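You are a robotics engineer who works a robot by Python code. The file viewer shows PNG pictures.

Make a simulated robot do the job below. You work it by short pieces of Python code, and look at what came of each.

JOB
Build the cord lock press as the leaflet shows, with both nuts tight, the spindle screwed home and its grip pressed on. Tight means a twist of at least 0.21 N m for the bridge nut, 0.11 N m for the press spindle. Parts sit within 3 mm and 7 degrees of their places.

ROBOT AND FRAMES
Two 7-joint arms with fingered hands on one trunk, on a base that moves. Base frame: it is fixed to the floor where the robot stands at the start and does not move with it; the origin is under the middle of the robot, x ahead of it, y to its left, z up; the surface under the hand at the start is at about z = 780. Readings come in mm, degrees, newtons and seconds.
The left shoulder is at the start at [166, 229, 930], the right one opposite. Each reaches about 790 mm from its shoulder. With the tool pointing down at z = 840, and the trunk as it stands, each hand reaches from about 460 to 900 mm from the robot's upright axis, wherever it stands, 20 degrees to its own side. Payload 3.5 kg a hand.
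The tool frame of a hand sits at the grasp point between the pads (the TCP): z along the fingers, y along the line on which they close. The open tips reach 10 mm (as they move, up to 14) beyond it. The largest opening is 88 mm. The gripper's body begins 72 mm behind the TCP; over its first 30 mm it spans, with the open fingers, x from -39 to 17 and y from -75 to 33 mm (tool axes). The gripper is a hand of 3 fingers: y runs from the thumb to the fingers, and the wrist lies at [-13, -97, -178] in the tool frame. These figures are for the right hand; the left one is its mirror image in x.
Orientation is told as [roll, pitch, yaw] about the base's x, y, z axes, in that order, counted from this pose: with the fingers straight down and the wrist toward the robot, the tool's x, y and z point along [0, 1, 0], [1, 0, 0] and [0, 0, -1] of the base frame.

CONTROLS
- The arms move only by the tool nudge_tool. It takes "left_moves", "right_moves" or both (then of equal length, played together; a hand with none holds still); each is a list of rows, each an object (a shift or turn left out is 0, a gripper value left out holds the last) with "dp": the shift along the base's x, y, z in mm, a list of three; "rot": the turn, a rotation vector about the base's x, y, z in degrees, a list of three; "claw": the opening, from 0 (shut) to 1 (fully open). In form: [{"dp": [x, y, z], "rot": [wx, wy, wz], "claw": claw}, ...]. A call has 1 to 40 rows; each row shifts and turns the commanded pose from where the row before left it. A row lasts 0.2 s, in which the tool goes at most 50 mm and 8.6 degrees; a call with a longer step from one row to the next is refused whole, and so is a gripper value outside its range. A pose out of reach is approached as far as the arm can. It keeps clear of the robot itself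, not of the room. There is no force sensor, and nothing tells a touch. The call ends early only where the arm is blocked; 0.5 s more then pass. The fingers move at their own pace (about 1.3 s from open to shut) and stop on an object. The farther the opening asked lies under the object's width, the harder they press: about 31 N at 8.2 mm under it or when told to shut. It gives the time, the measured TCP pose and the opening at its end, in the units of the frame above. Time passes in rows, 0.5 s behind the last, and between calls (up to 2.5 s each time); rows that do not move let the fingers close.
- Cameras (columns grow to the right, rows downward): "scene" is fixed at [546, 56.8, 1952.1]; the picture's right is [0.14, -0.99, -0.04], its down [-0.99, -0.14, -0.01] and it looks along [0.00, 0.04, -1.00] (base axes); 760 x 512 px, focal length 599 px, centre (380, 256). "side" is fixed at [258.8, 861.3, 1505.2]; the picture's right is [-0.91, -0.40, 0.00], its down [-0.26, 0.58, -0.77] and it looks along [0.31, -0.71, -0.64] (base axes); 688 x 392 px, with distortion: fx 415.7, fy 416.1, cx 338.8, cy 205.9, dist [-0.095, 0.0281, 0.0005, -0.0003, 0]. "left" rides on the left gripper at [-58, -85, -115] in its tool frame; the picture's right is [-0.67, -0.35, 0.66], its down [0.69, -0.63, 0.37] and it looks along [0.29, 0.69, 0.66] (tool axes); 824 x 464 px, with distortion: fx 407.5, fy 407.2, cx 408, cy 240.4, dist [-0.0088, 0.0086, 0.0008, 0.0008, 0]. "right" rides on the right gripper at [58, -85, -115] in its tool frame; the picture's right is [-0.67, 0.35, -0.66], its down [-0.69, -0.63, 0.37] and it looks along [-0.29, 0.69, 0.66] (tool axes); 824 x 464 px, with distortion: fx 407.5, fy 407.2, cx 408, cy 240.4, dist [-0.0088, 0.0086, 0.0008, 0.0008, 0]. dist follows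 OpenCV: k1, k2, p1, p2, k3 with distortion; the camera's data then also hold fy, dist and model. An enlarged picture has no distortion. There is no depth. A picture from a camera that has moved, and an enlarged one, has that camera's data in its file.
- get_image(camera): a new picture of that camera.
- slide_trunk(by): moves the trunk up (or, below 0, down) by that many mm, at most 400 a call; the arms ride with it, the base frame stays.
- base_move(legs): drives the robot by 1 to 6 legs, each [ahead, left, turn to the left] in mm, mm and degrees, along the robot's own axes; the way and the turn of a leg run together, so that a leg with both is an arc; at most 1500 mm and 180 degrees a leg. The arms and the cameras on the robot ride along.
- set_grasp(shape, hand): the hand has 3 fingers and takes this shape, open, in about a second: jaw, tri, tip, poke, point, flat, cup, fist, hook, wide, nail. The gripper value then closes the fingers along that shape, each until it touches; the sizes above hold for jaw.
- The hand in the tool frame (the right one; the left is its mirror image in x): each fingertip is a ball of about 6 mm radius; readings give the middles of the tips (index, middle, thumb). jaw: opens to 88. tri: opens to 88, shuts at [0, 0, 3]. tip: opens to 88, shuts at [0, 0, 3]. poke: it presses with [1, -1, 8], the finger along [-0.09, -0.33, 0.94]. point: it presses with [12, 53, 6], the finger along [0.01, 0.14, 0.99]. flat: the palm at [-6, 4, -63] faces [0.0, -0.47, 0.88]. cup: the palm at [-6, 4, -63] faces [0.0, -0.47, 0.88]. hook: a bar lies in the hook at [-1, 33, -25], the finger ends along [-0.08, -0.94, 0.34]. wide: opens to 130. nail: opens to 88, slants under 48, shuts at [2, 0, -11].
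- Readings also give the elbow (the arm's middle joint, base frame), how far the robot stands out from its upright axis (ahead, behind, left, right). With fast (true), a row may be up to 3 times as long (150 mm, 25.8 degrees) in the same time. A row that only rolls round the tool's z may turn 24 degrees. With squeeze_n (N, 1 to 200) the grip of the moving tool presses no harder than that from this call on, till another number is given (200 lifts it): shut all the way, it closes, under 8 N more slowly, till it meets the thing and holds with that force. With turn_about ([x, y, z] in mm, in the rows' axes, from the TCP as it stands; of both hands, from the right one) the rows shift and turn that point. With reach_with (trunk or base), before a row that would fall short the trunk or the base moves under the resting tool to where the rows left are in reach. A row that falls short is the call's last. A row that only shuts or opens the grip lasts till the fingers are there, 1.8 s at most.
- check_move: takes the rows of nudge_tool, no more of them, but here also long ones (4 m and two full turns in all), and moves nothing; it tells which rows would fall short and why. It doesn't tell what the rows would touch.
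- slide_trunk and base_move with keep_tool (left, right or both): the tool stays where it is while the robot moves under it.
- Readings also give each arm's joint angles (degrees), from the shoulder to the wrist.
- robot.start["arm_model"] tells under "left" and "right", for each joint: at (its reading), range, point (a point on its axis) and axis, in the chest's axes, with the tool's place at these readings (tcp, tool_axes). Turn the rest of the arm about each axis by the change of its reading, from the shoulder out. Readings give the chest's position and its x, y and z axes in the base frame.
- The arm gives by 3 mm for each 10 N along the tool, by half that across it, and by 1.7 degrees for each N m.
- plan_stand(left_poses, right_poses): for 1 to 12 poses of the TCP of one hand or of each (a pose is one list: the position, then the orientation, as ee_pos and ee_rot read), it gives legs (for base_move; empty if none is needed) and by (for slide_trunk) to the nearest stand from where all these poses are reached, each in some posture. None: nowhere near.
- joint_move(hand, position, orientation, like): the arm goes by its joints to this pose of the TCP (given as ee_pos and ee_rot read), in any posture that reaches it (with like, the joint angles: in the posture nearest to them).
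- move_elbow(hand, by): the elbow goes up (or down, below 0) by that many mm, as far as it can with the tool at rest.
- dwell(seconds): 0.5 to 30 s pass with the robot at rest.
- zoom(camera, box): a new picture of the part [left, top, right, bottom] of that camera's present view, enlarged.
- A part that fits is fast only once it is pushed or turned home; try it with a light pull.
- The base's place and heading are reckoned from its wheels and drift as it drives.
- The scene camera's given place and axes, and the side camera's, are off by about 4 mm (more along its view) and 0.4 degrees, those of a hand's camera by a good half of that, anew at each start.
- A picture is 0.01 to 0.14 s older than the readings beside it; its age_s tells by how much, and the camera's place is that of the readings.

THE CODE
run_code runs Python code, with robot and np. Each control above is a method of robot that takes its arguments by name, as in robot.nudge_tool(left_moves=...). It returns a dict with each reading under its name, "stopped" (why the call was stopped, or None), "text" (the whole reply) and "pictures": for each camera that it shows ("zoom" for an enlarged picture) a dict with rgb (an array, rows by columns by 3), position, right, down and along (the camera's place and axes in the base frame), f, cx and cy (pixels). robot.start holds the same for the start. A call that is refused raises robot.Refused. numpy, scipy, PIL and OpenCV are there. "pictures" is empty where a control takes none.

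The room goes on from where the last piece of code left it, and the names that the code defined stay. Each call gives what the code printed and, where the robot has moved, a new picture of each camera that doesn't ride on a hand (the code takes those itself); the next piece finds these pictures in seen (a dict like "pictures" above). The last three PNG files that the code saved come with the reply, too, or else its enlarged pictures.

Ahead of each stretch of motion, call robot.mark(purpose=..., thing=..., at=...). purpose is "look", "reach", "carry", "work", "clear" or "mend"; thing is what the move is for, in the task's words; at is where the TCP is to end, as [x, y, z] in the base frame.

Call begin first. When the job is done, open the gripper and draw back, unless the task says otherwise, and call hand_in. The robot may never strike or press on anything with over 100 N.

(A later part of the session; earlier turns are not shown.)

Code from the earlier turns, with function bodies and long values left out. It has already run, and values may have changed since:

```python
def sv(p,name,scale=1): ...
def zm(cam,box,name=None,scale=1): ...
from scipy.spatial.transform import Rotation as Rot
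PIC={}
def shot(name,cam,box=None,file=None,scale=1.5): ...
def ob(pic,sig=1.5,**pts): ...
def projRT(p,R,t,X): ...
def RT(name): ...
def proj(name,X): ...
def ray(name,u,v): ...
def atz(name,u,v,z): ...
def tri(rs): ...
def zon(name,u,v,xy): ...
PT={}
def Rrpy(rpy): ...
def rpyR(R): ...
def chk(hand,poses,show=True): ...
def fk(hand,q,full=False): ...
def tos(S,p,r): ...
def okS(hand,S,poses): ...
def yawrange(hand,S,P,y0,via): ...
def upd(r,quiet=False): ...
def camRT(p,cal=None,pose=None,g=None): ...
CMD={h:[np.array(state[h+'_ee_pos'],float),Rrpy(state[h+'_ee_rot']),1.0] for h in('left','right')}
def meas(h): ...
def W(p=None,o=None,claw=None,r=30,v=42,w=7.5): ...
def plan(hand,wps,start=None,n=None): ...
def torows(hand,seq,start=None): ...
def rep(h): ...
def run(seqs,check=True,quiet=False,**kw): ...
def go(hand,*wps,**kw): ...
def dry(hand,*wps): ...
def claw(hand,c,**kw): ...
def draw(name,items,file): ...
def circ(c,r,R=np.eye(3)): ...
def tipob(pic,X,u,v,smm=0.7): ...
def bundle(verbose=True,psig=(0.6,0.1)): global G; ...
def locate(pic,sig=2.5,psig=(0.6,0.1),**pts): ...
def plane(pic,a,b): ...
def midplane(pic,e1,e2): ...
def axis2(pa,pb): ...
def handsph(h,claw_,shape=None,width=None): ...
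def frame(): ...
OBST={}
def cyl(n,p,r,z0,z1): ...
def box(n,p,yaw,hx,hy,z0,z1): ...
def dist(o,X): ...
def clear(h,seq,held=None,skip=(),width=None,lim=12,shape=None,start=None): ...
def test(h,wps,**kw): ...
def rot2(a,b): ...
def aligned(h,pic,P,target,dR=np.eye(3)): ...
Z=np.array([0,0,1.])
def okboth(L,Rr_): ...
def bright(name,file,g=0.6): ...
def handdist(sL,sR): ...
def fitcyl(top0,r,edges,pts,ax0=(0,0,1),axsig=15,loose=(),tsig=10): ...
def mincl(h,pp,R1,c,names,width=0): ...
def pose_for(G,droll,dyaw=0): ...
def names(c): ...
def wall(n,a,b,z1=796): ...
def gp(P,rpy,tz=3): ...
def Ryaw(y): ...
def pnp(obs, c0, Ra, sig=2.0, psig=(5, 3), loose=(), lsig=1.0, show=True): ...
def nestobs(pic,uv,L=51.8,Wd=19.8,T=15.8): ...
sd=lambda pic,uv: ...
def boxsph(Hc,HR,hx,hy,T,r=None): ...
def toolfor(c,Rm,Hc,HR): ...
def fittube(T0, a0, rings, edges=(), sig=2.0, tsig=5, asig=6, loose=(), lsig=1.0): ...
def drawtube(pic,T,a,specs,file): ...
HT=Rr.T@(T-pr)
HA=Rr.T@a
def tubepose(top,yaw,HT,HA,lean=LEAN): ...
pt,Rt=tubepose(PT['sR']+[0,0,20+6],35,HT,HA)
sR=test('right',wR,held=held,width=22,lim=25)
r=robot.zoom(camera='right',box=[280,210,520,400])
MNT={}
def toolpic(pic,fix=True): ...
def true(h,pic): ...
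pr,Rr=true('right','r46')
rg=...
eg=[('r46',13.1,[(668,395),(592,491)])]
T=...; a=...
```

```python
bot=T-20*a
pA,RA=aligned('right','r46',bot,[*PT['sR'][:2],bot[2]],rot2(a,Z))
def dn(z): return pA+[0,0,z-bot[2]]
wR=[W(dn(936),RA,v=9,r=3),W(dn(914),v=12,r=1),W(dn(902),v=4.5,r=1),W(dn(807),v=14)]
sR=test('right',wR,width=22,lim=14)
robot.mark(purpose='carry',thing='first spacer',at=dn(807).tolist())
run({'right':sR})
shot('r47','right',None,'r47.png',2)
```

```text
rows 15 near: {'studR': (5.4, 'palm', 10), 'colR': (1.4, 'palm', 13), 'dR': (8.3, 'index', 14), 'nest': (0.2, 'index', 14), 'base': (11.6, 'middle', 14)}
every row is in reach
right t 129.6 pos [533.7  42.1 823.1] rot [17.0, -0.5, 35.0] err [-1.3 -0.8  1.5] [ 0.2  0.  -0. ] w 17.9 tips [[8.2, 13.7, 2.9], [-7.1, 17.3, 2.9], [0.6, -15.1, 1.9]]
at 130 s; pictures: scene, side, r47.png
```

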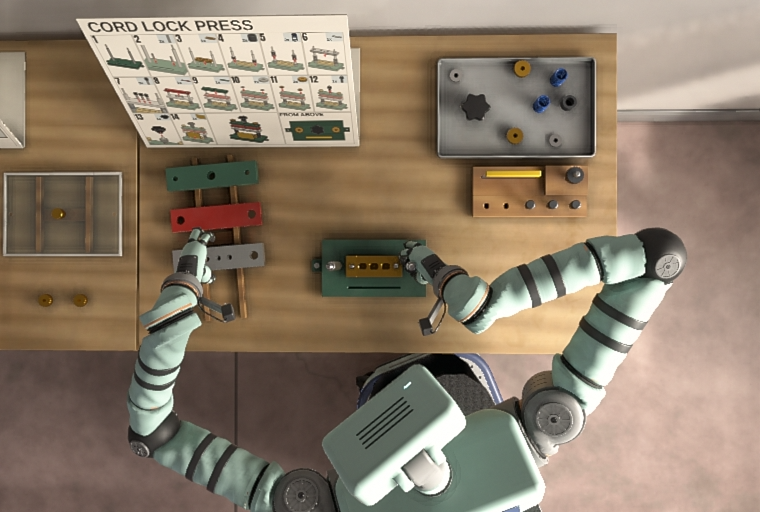

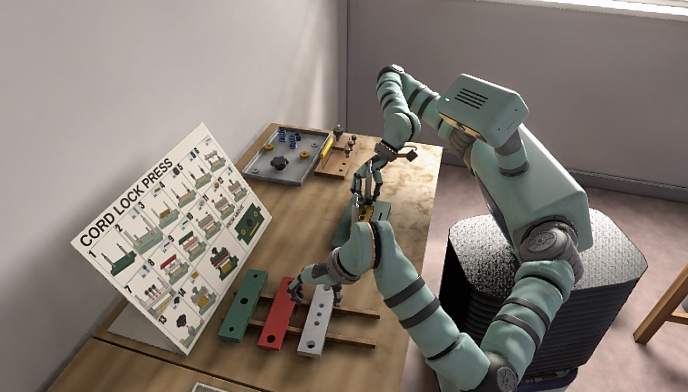

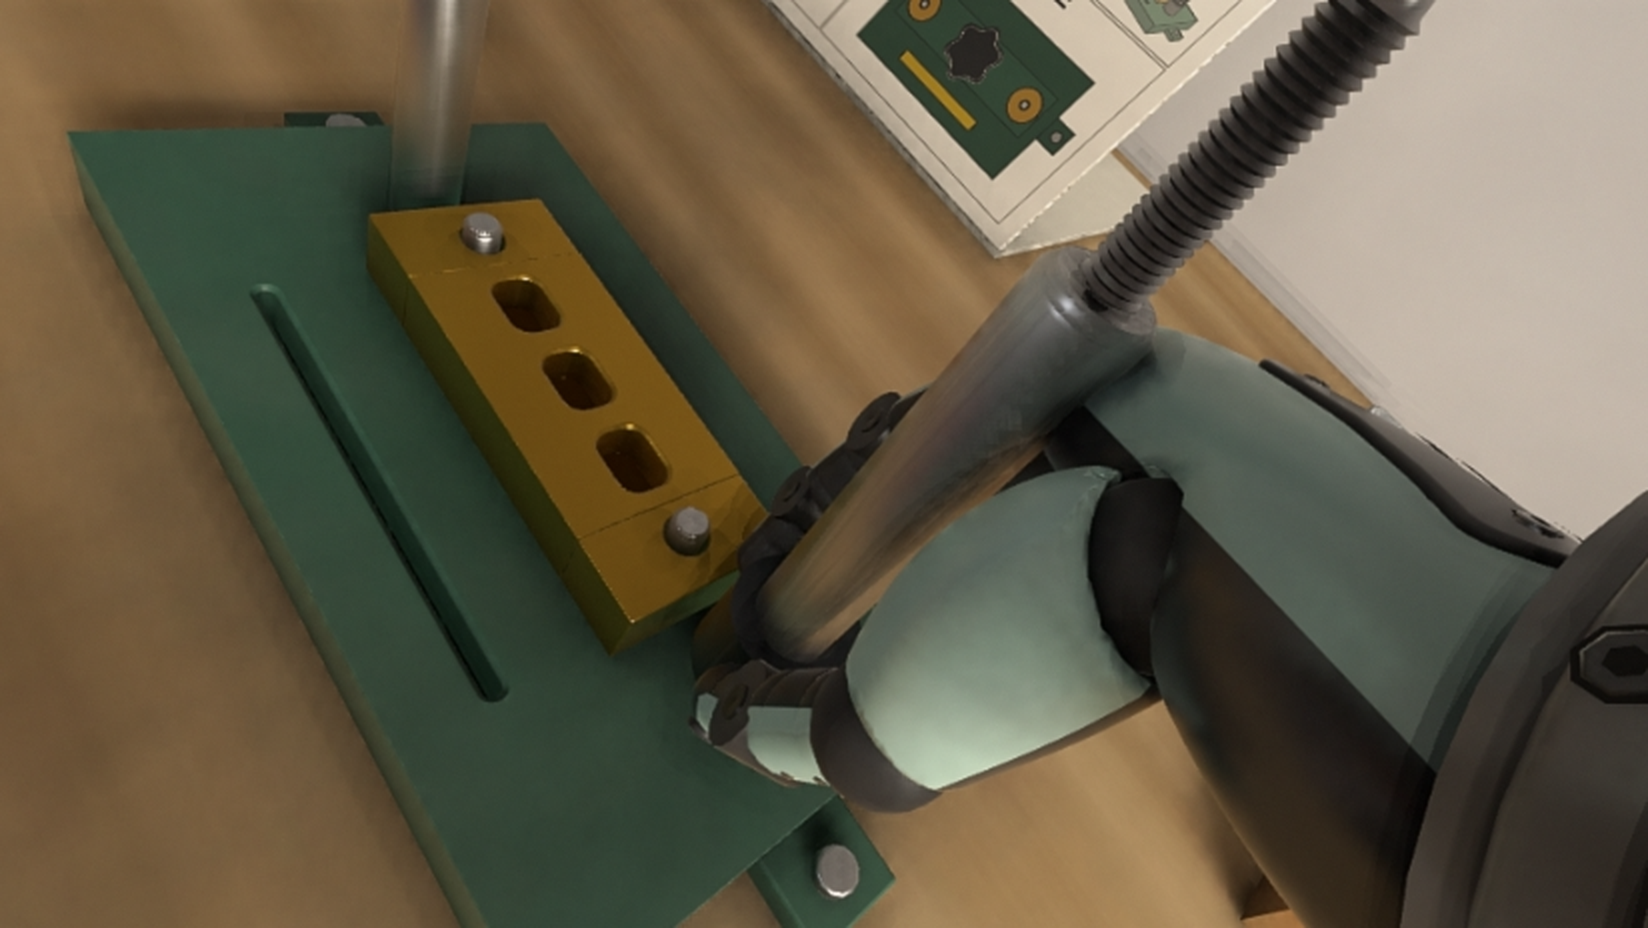

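```python
print(true('right','r43')[0]-np.array([835.3,-236.8,798.2]))
LEAN=25
offR=np.array([-0.8,-0.3,-0.5])
pc2,Rc2=gp(PT['c2']+[0,0,-8.5],[LEAN,0,-8])
p0=CMD['right'][0];ex=np.array([np.sin(np.radians(35)),-np.cos(np.radians(35)),0])
cyl('spR',PT['sR'],13.2,799,819)
wR=[W(p0+[0,0,3]+1*ex,claw=0.42,v=1.2,r=0),W(p0+32*ex+[0,0,22],[20,0,35],v=18,r=15),W([640,-40,905],[24,0,25],r=50),W([790,-170,925],[LEAN,0,0],claw=0.46,r=50),W(pc2-offR+[0,0,60],Rc2,r=25,v=32),W(pc2-offR,v=12)]
sR=test('right',wR,lim=14)
```

```text
[-1.56043373 -0.06953046 -0.43272425]
rows 23 near: {'colR': (-5.7, 'thumb', 0), 'studR': (5.5, 'palm', 0), 'base': (11.7, 'middle', 0), 'dR': (8.3, 'index', 1), 'nest': (1.3, 'index', 2), 'spR': (-8.7, 'middle', 0), 'sp2': (12.3, 'index', 22), 'c2': (5.7, 'thumb', 21), 'table': (6.1, 'middle', 22), 'tw1': (11.9, 'middle', 22)}
every row is in reach
at 130 s; pictures: scene, side
```

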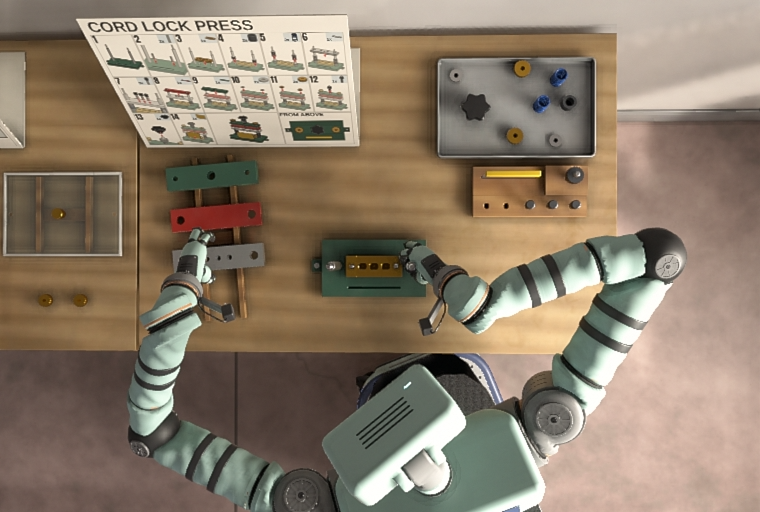

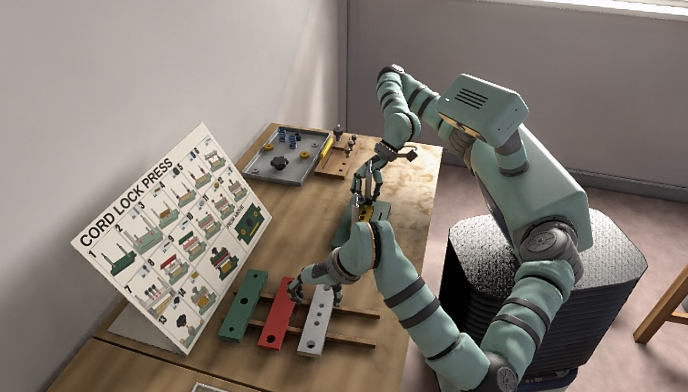

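```python
def openfirst(seq,c,k=4):
    return [(p,R,max(c,cc) if i<k else cc) for i,(p,R,cc) in enumerate(seq)]
offR=np.array([-1.2,-0.3,-0.5])
wR[-2]['p']=pc2-offR+[0,0,60];wR[-1]['p']=pc2-offR
sR=openfirst(plan('right',wR),0.42,5);clear('right',sR,lim=8)
robot.mark(purpose='clear',thing='first spacer',at=wR[1]['p'].tolist())
robot.mark(purpose='reach',thing='second spacer',at=pc2.tolist())
run({'right':sR})
shot('r48','right',[280,210,520,400],'r48.png',2)
draw('r48',[(circ(PT['c2'],r_),'red') for r_ in(13.1,8.5)],'r48.png')
shot('sd48','side',[345,190,400,235],'sd48.png',1.5)
```

```text
rows 23 near: {'colR': (1.5, 'palm', 0), 'studR': (5.5, 'palm', 0), 'nest': (-0.5, 'index', 0), 'spR': (5.2, 'thumb', 0), 'c2': (5.3, 'thumb', 21), 'table': (6.1, 'middle', 22)}
right t 135.8 pos [ 887.4 -215.3  797.7] rot [25.0, -0.2, -8.1] err [-0.1 -1.3  0.1] [-0.  -0.2 -0.1] w 39.7 tips [[7.6, 25.5, 2.4], [-6.6, 25.1, 3.2], [-0.2, -27.2, 2.8]]
at 136 s; pictures: scene, side, r48.png, sd48.png
```

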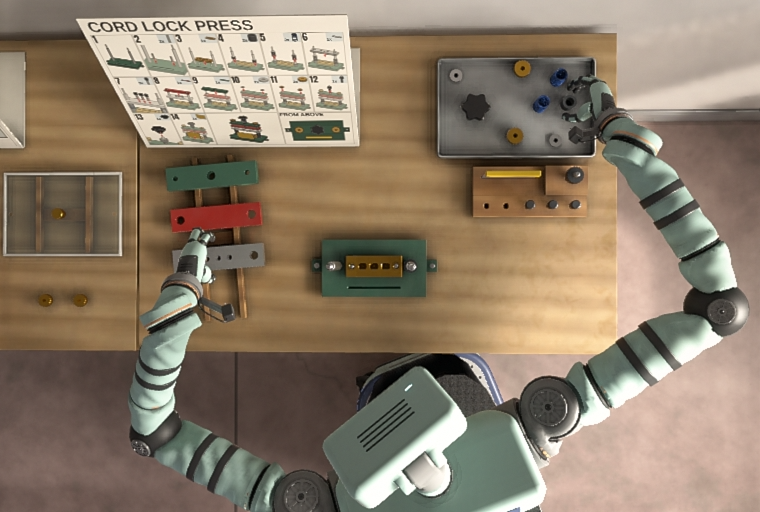

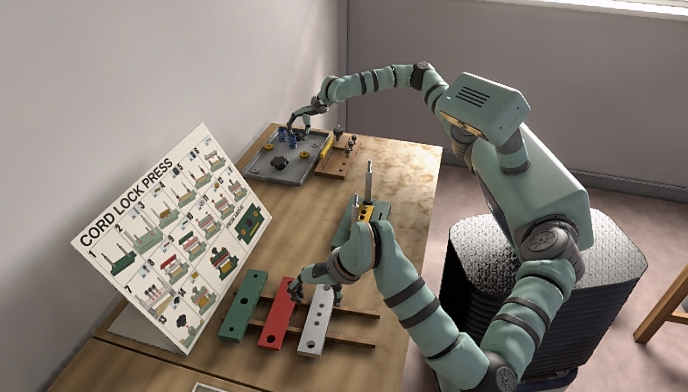

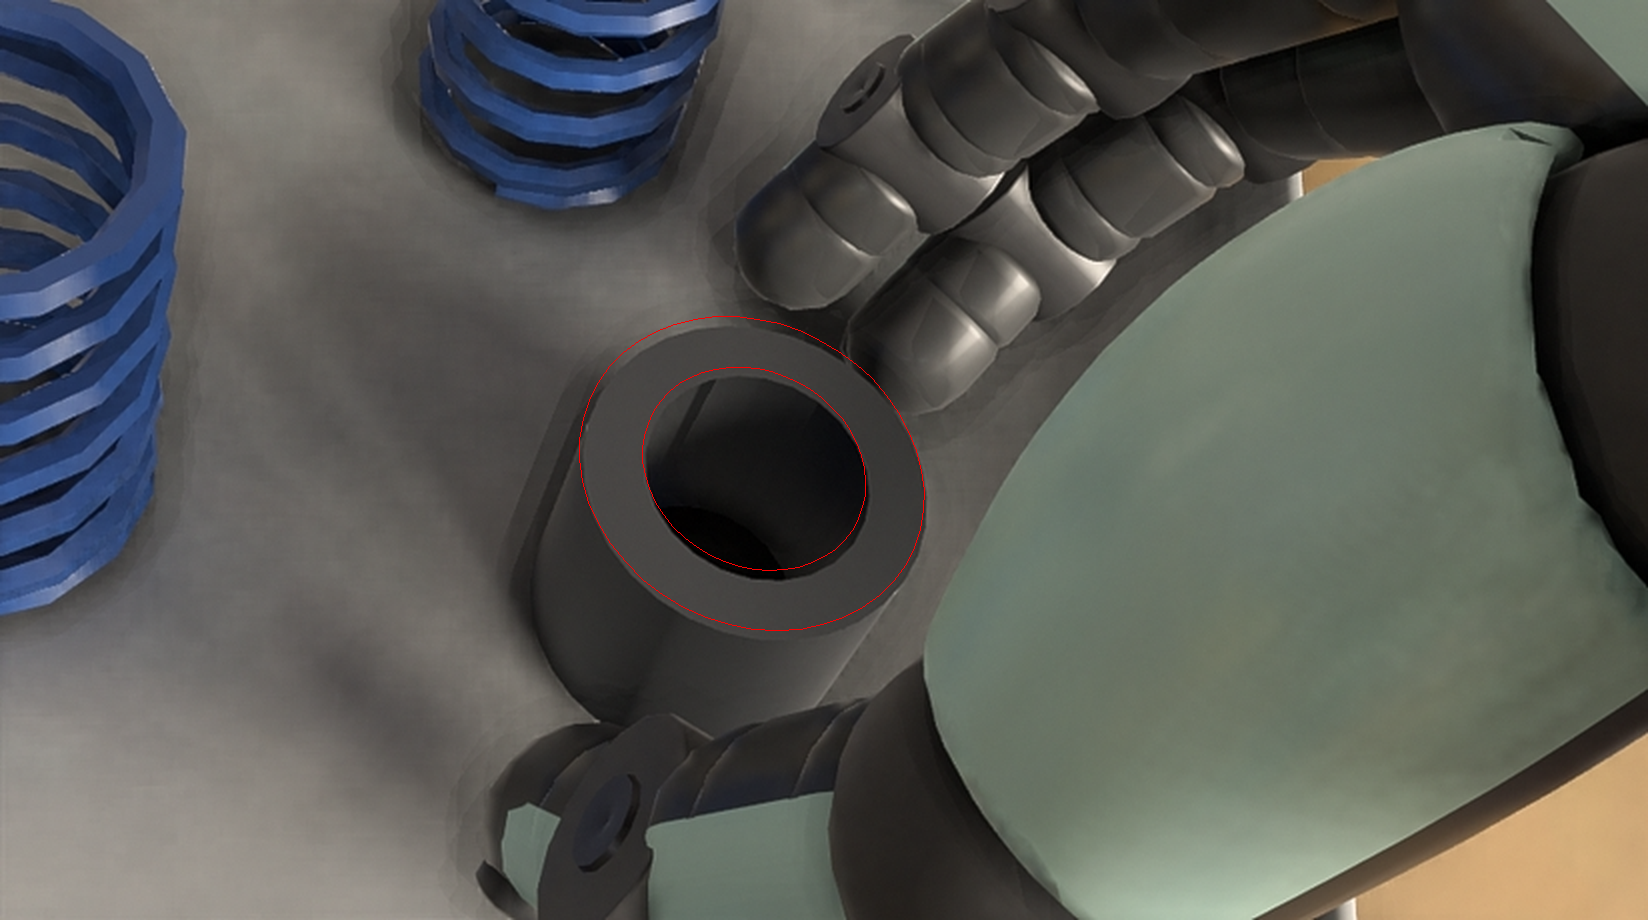

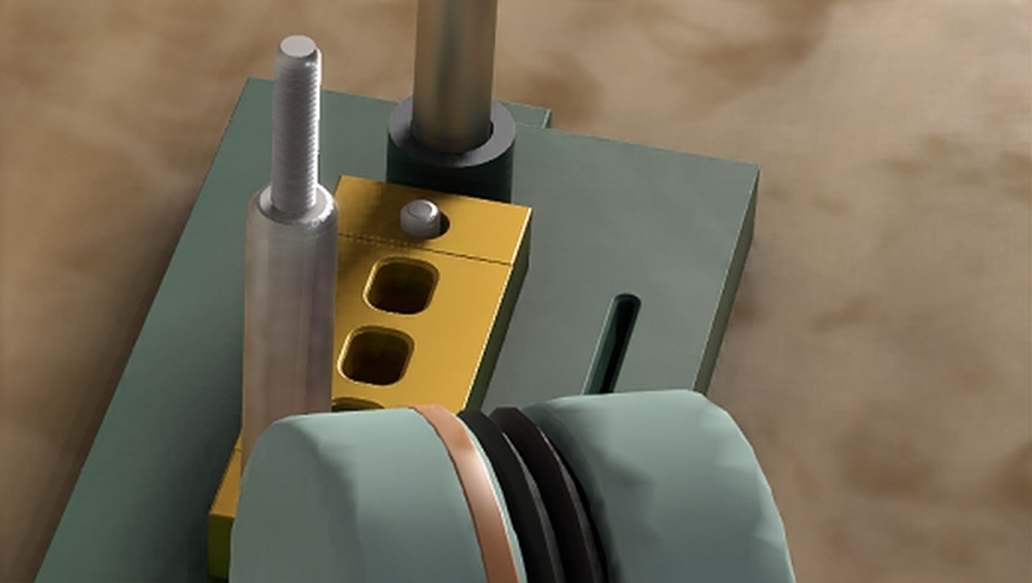

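```python
print('spacer top z',zon('sd48',452,131,PT['sR']))
HA=np.array([np.sin(np.radians(22)),0.02,-np.cos(np.radians(22))]);HT=np.array([-1,1.3,3.])+9.5*HA
for yaw in(8,14,20,26):
    pb,Rb=tubepose([*PT['sL'][:2],829],yaw,HT,HA)
    print(yaw,[ (o,round(mincl('right',pb,Rb,0.42,[o])[0],1)) for o in('colL','studL','studR','colR','nest','dL')])
pt,Rt=tubepose(PT['sL']+[0,0,20+8],16,HT,HA);pt=pt-[-0.9,-0.9,-0.7]
del OBST['c2']
p0=CMD['right'][0]
wR=[W(p0+[0,0,45],v=14,r=20),W([800,-130,930],r=60),W([610,120,990],Rt,r=50),W(pt+[10,-4,8],r=10,v=30),W(pt,v=10)]
sR=test('right',wR,held=[(HT-HA*10,13)],width=22,lim=25)
robot.mark(purpose='reach',thing='second spacer',at=pc2.tolist())
claw('right',0.0,squeeze_n=10)
sR=plan('right',wR)
robot.mark(purpose='carry',thing='second spacer',at=pt.tolist())
run({'right':sR})
shot('r49','right',[280,210,520,400],'r49.png',2)
shot('r49f','right',None,'r49f.png',2)
shot('sd49','side',[330,165,385,215],'sd49.png',2)
```

```text
spacer top z (np.float64(817.9487975101015), np.float64(0.28350081533490895))
8 [('colL', np.float64(8.2)), ('studL', np.float64(12.2)), ('studR', np.float64(57.8)), ('colR', np.float64(57.4)), ('nest', np.float64(4.3)), ('dL', np.float64(21.0))]
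14 [('colL', np.float64(8.2)), ('studL', np.float64(12.2)), ('studR', np.float64(48.2)), ('colR', np.float64(48.6)), ('nest', np.float64(6.8)), ('dL', np.float64(23.2))]
20 [('colL', np.float64(8.2)), ('studL', np.float64(12.2)), ('studR', np.float64(37.7)), ('colR', np.float64(40.2)), ('nest', np.float64(7.8)), ('dL', np.float64(24.1))]
26 [('colL', np.float64(8.2)), ('studL', np.float64(12.2)), ('studR', np.float64(27.3)), ('colR', np.float64(32.3)), ('nest', np.float64(5.3)), ('dL', np.float64(21.9))]
rows 21 near: {'table': (3.4, 'held', 0), 'sp2': (12.1, 'index', 2), 'tw1': (13.0, 'middle', 0), 'studL': (6.0, 'held', 20)}
every row is in reach
right t 137.5 pos [ 887.4 -215.3  797.7] rot [25.1, -0.1, -8.2] err [-0.1 -1.3  0.1] [ 0.1 -0.1 -0.2] w 16.8 tips [[6.6, 14.2, 3.3], [-7.2, 14.0, 3.9], [-0.9, -16.5, 3.4]]
right t 142.1 pos [516.1 181.2 965.8] rot [21.7, -1.1, 15.9] err [-0.2  0.2  0.1] [-0.3 -0.  -0.1] w 18.1 tips [[6.7, 13.6, 3.1], [-7.9, 12.8, 2.1], [0.4, -16.8, 2.5]]
at 142 s; pictures: scene, side, r49.png, r49f.png, sd49.png
```

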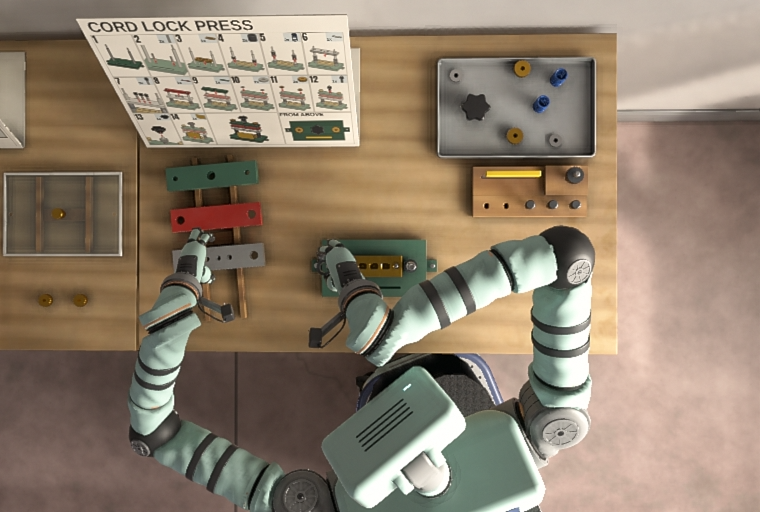

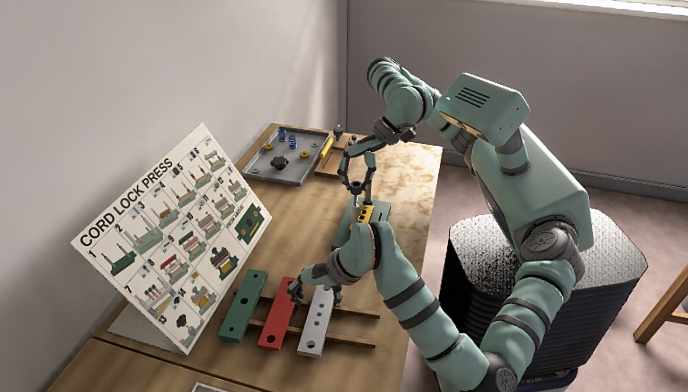

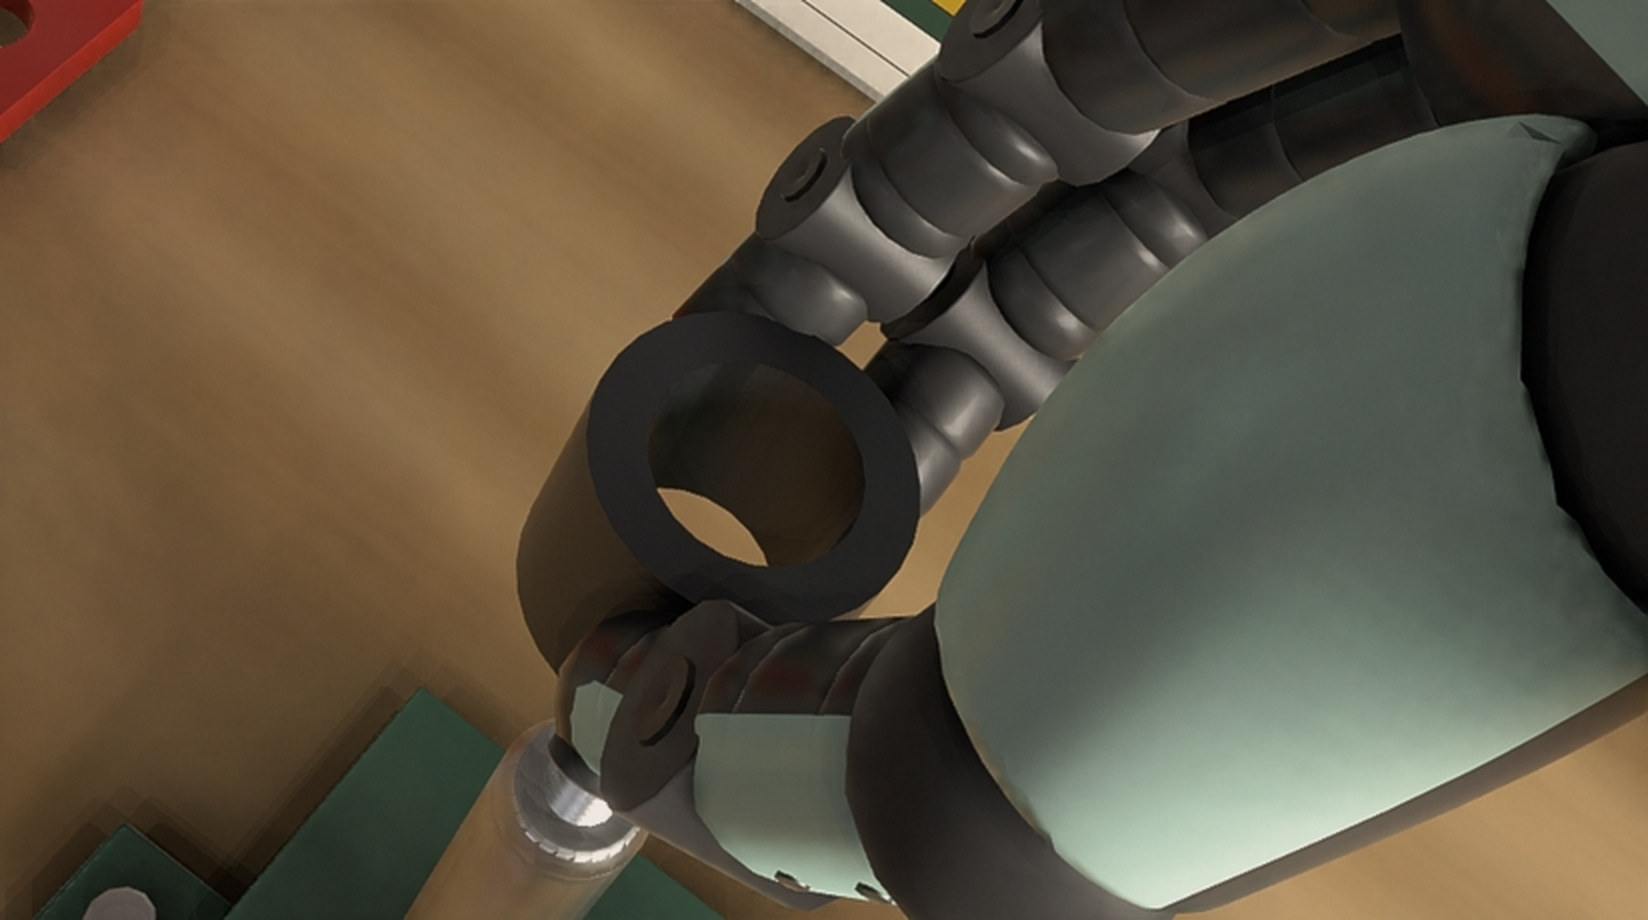

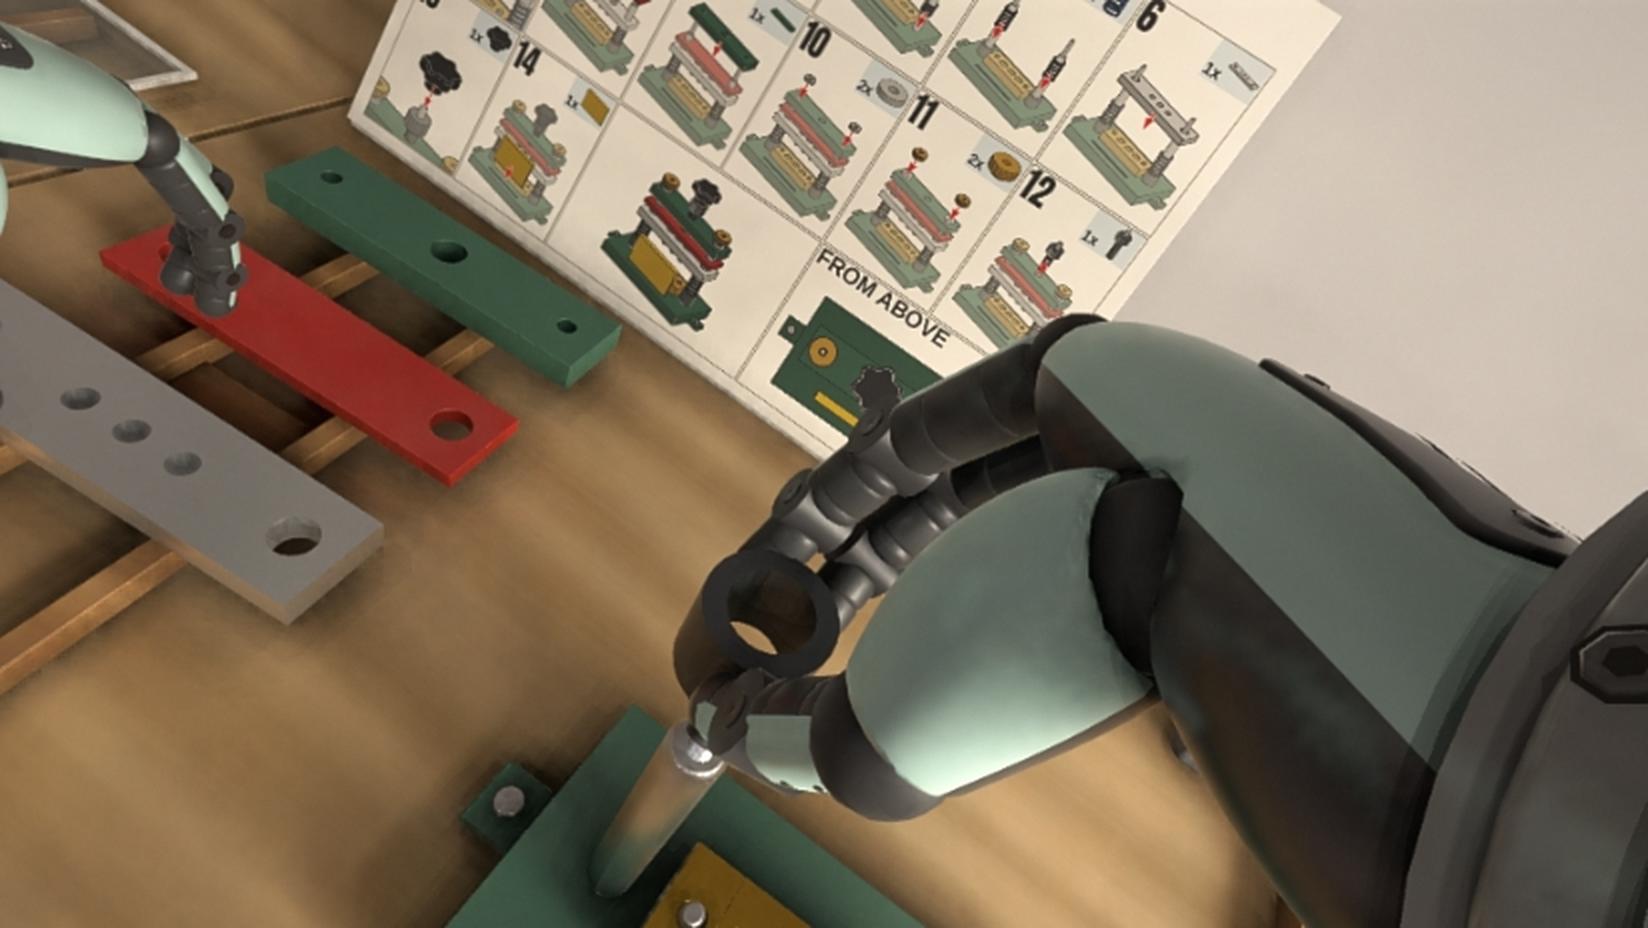

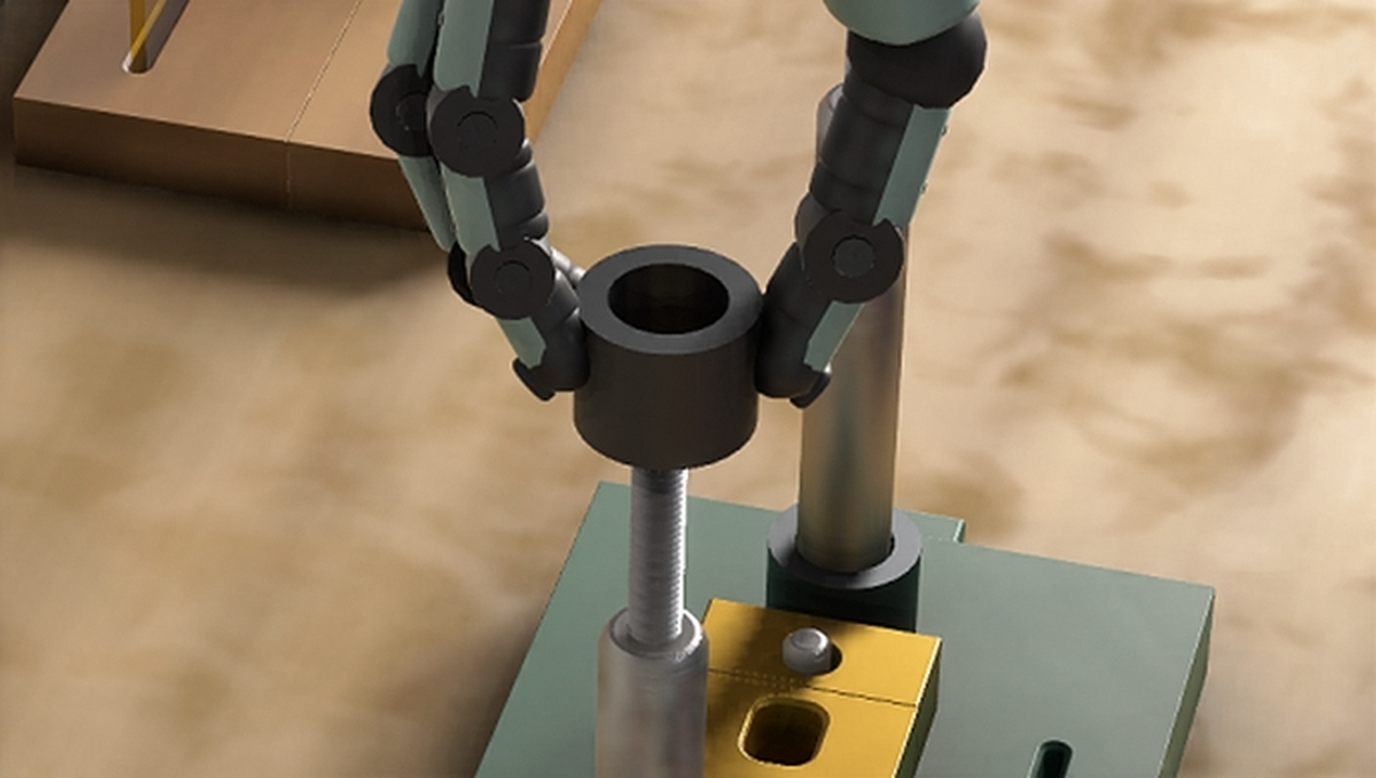

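```python
ob('r49',2.5,bFL=(421,686))
locate('r49f',2.0,(1.2,0.15),dL=(694,913),SR=(294,536),RR=(452,424),GR=(567,326),GM=(449,251),GL=(331,177))
pr,Rr=true('right','r49');print(pr-CMD['right'][0])
rg=[('r49',8.5,0,[(649,450),(680,382),(745,362),(830,402),(865,480),(835,548),(770,566),(690,535)]),('r49',13.1,0,[(587,435),(620,352),(720,311),(835,348),(920,500),(885,583)]),('r49',8.5,20,[(660,488),(720,505),(766,562)]),('r49',13.1,20,[(517,565),(527,518),(530,630)])]
eg=[('r49',13.1,[(588,402),(540,492)])]
rs=[('sd49',8.5,0,[(608,299),(729,299),(669,264),(668,335)]),('sd49',13.1,0,[(670,244),(668,354)]),('sd49',13.1,20,[(663,469),(620,461),(720,459)])]
T,a=fittube(PT['sL']+[0,0,28],Z,rg+rs,eg+[('sd49',13.1,[(574,415),(757,420)])])
bot=T-20*a;print('bottom-axis',bot-PT['sL'])
draw('r49',[(circ(PT['shL']-[0,0,1.5],8),'red'),(circ(PT['shL'],4),'red')],'b.png')
draw('sd49',[(circ(PT['shL']-[0,0,1.5],8),'red'),(circ(PT['shL'],4),'red'),(circ([*PT['sR'][:2],819],13.1),'red'),(circ(PT['dR'],3),'red')],'a.png')
```

```text
locate [-1.18 -0.52 -0.6 ] res [-0.1  0.9  0.5 -1.1 -0.3 -0.4 -0.3  0.3 -0.1 -0.2 -0.1 -0.   0.4 -0.2]
[-1.35550896 -0.32859013 -0.47745172]
top [514.48 184.02 971.71] tilt xy [ 0.3 -0.2] sd [0.1  0.05 0.12] [0.3 0.3] res [-0.4 -1.2 -0.4 -0.5 -1.  -0.3 -0.2  1.3 -0.6 -0.4 -0.6 -1.2 -2.  -2.8 -0.  -0.1 -1.3 -0.5 -0.3 -0.8  0.8 -1.6  0.3 -0.9  0.7 -1.4 -1.7 -1.4 -2.2
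 -0.2 -0.2  0.1 -2. ] off []
bottom-axis [-2.24327258  3.42219993  8.36280534]
at 142 s; pictures: b.png, a.png
```

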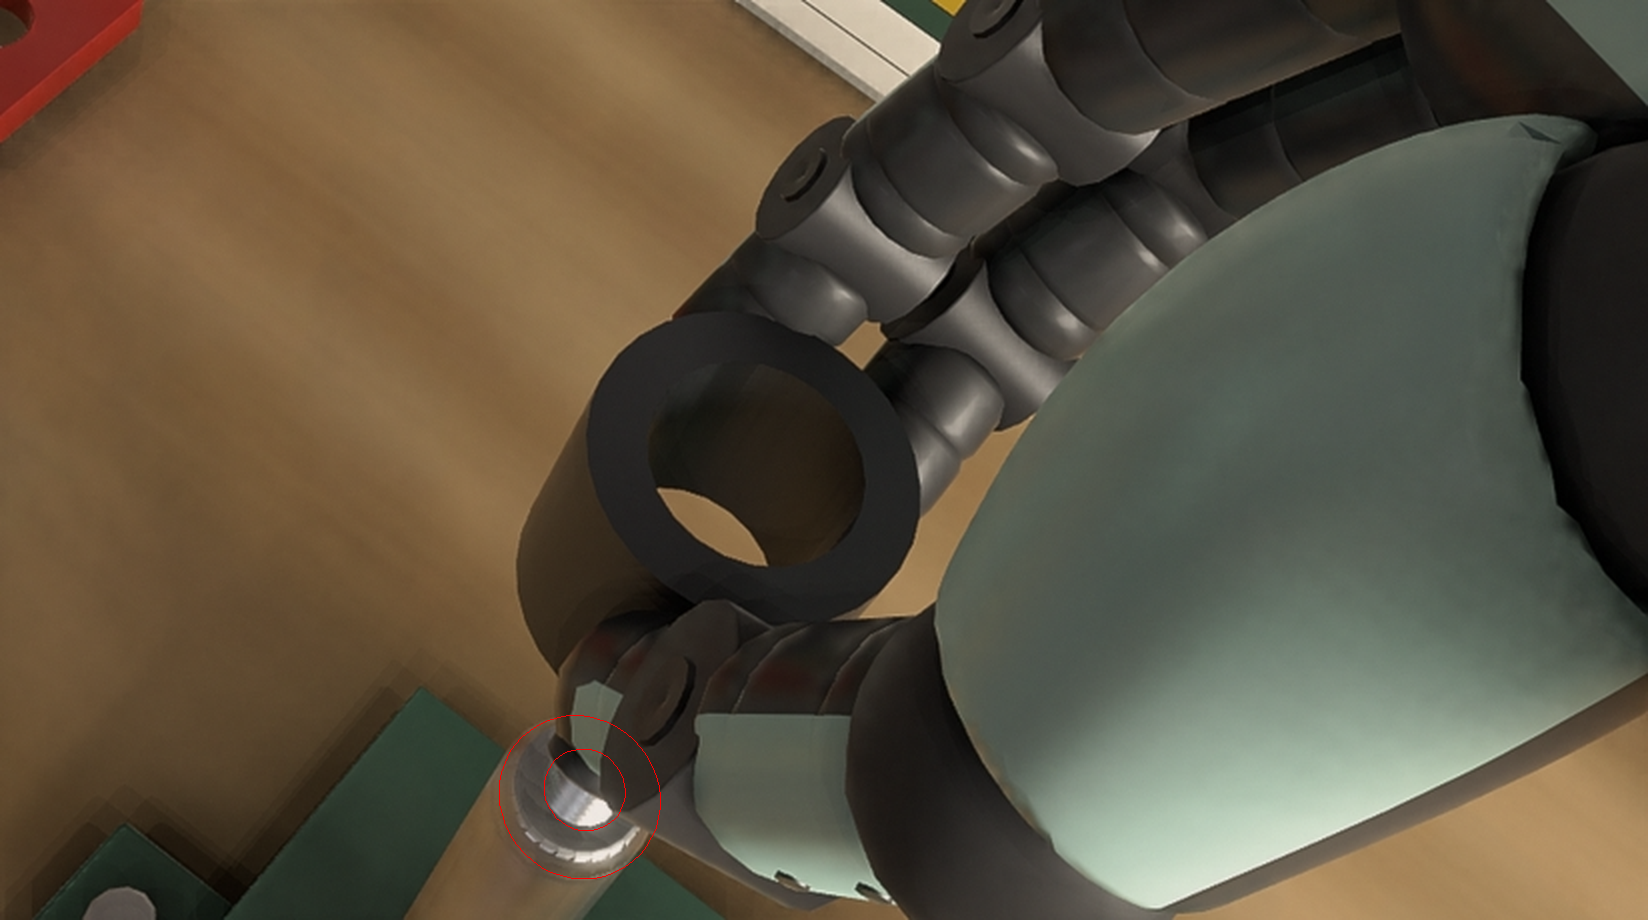

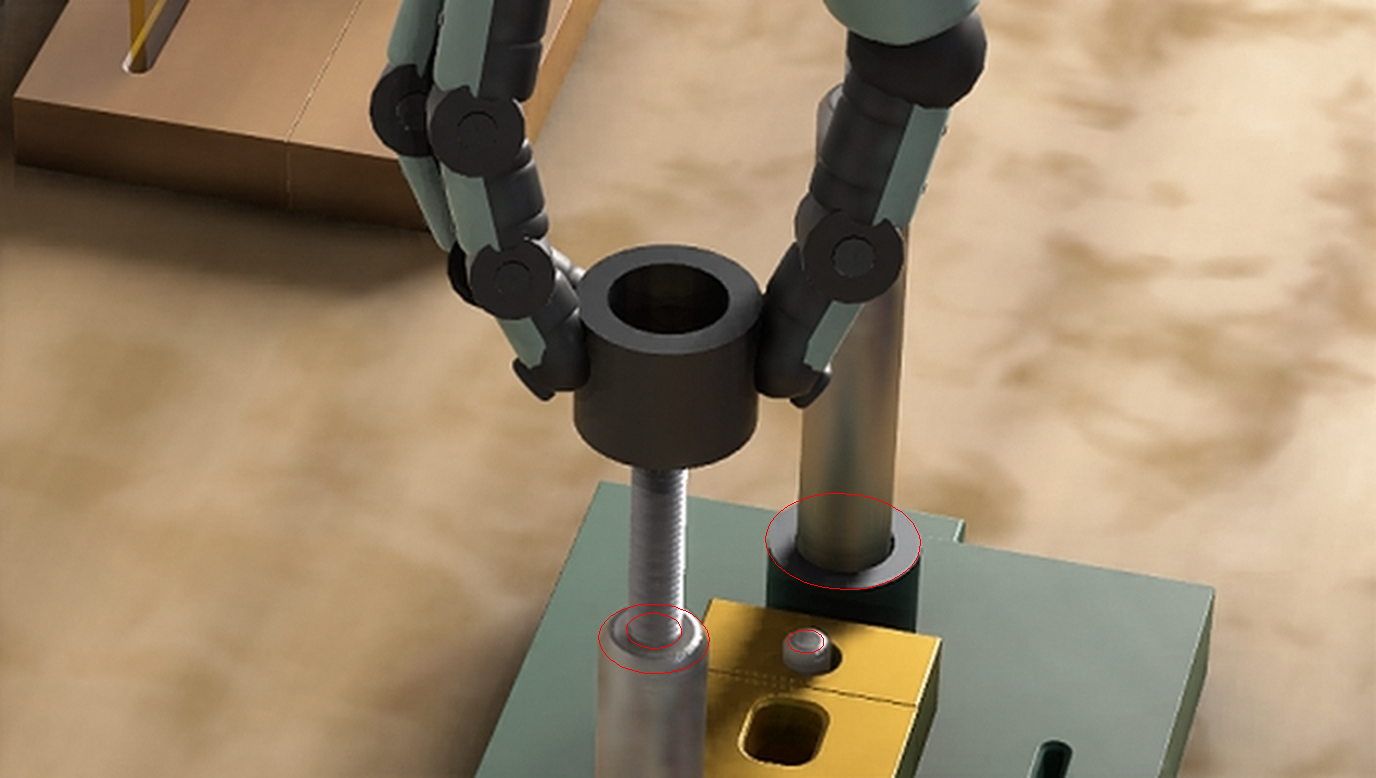

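```python
pA,RA=aligned('right','r49',bot,[*PT['sL'][:2],bot[2]],rot2(a,Z))
def dn(z): return pA+[0,0,z-bot[2]]
wR=[W(dn(946),RA,v=5,r=2),W(dn(914),v=12,r=1),W(dn(902),v=4.5,r=1),W(dn(807),v=14)]
sR=test('right',wR,width=22,lim=14)
ps2,Rs2=gp(PT['sp2']+[0,0,-15],[LEAN,0,-15])
p0=dn(807);ex=np.array([np.sin(np.radians(16)),-np.cos(np.radians(16)),0])
wR2=[W(p0+[0,0,3]+1*ex,claw=0.42,v=1.5,r=0),W(p0+34*ex+[0,0,30],v=18,r=15),W([600,105,915],[24,0,16],r=45),W([800,-90,935],[LEAN,0,0],claw=0.43,r=50),W(ps2-offR+[0,0,60],Rs2,r=25,v=32),W(ps2-offR,v=12)]
s2=openfirst(plan('right',wR2,start=sR[-1]),0.42,5);clear('right',s2,start=sR[-1],lim=14)
print(robot.check_move(right_moves=torows('right',sR+s2)[:40])['text'].split('\n')[0],len(sR+s2))
```

```text
rows 15 near: {'studL': (5.7, 'thumb', 8), 'colL': (1.7, 'thumb', 14), 'nest': (2.3, 'middle', 14), 'base': (10.7, 'middle', 14)}
every row is in reach
rows 26 near: {'colL': (9.1, 'thumb', 0), 'base': (11.0, 'middle', 0), 'nest': (4.9, 'thumb', 3), 'studR': (10.1, 'wrist', 5), 'sp2': (5.7, 'thumb', 25), 'sp1': (12.3, 'thumb', 25), 'tw0': (10.2, 'index', 25)}
every row is in reach 41
at 142 s; pictures: scene, side
```

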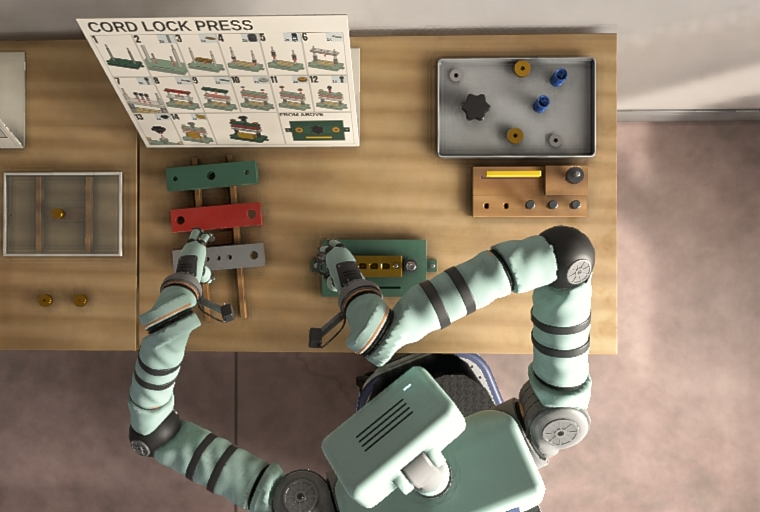

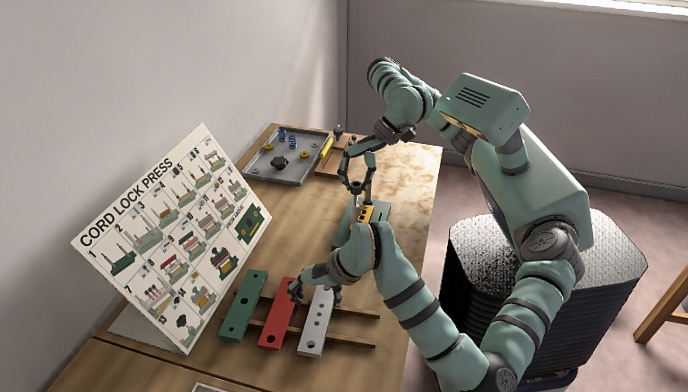

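```python
wR2[1]['p']=p0+28*ex+[0,0,45];wR2[2]['p']=np.array([595,125,935.])
s2=openfirst(plan('right',wR2,start=sR[-1]),0.42,5);clear('right',s2,start=sR[-1],lim=20)
robot.mark(purpose='carry',thing='second spacer',at=dn(807).tolist())
run({'right':sR})
shot('r50','right',None,'r50.png',1.2)
cyl('spL',PT['sL'],13.2,799,819)
robot.mark(purpose='reach',thing='first spring',at=ps2.tolist())
run({'right':s2})
shot('r51','right',[280,210,520,400],'r51.png',2)
draw('r51',[(circ(PT['sp2']-[0,0,d_],r_),'red') for r_,d_ in((11.5,1),(9,0),(11.5,39))],'r51.png')
shot('sc51','scene',[305,220,445,315],'sc51.png',1.3)
```

```text
rows 26 near: {'colL': (9.1, 'thumb', 0), 'studL': (15.7, 'palm', 0), 'base': (11.0, 'middle', 0), 'nest': (5.5, 'thumb', 2), 'dL': (18.9, 'thumb', 3), 'sp2': (5.7, 'thumb', 25), 'sp1': (12.3, 'thumb', 25), 'tw0': (10.2, 'index', 25), 'table': (18.8, 'middle', 25)}
right t 145.4 pos [518.  177.3 821.4] rot [21.5, -1.3, 16.0] err [-0.5 -0.3  0.4] [-0.2 -0.   0. ] w 17.8 tips [[6.7, 13.6, 3.1], [-9.0, 13.4, 2.2], [0.1, -16.5, 1.9]]
right t 152.7 pos [ 929.2 -187.9  810.7] rot [25.1, 0.0, -15.0] err [-1.4 -0.6  0.3] [ 0.1 -0.   0. ] w 35.3 tips [[7.3, 25.2, 4.4], [-7.6, 23.5, 3.2], [0.0, -25.3, 3.2]]
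at 153 s; pictures: scene, side, r50.png, r51.png, sc51.png
```

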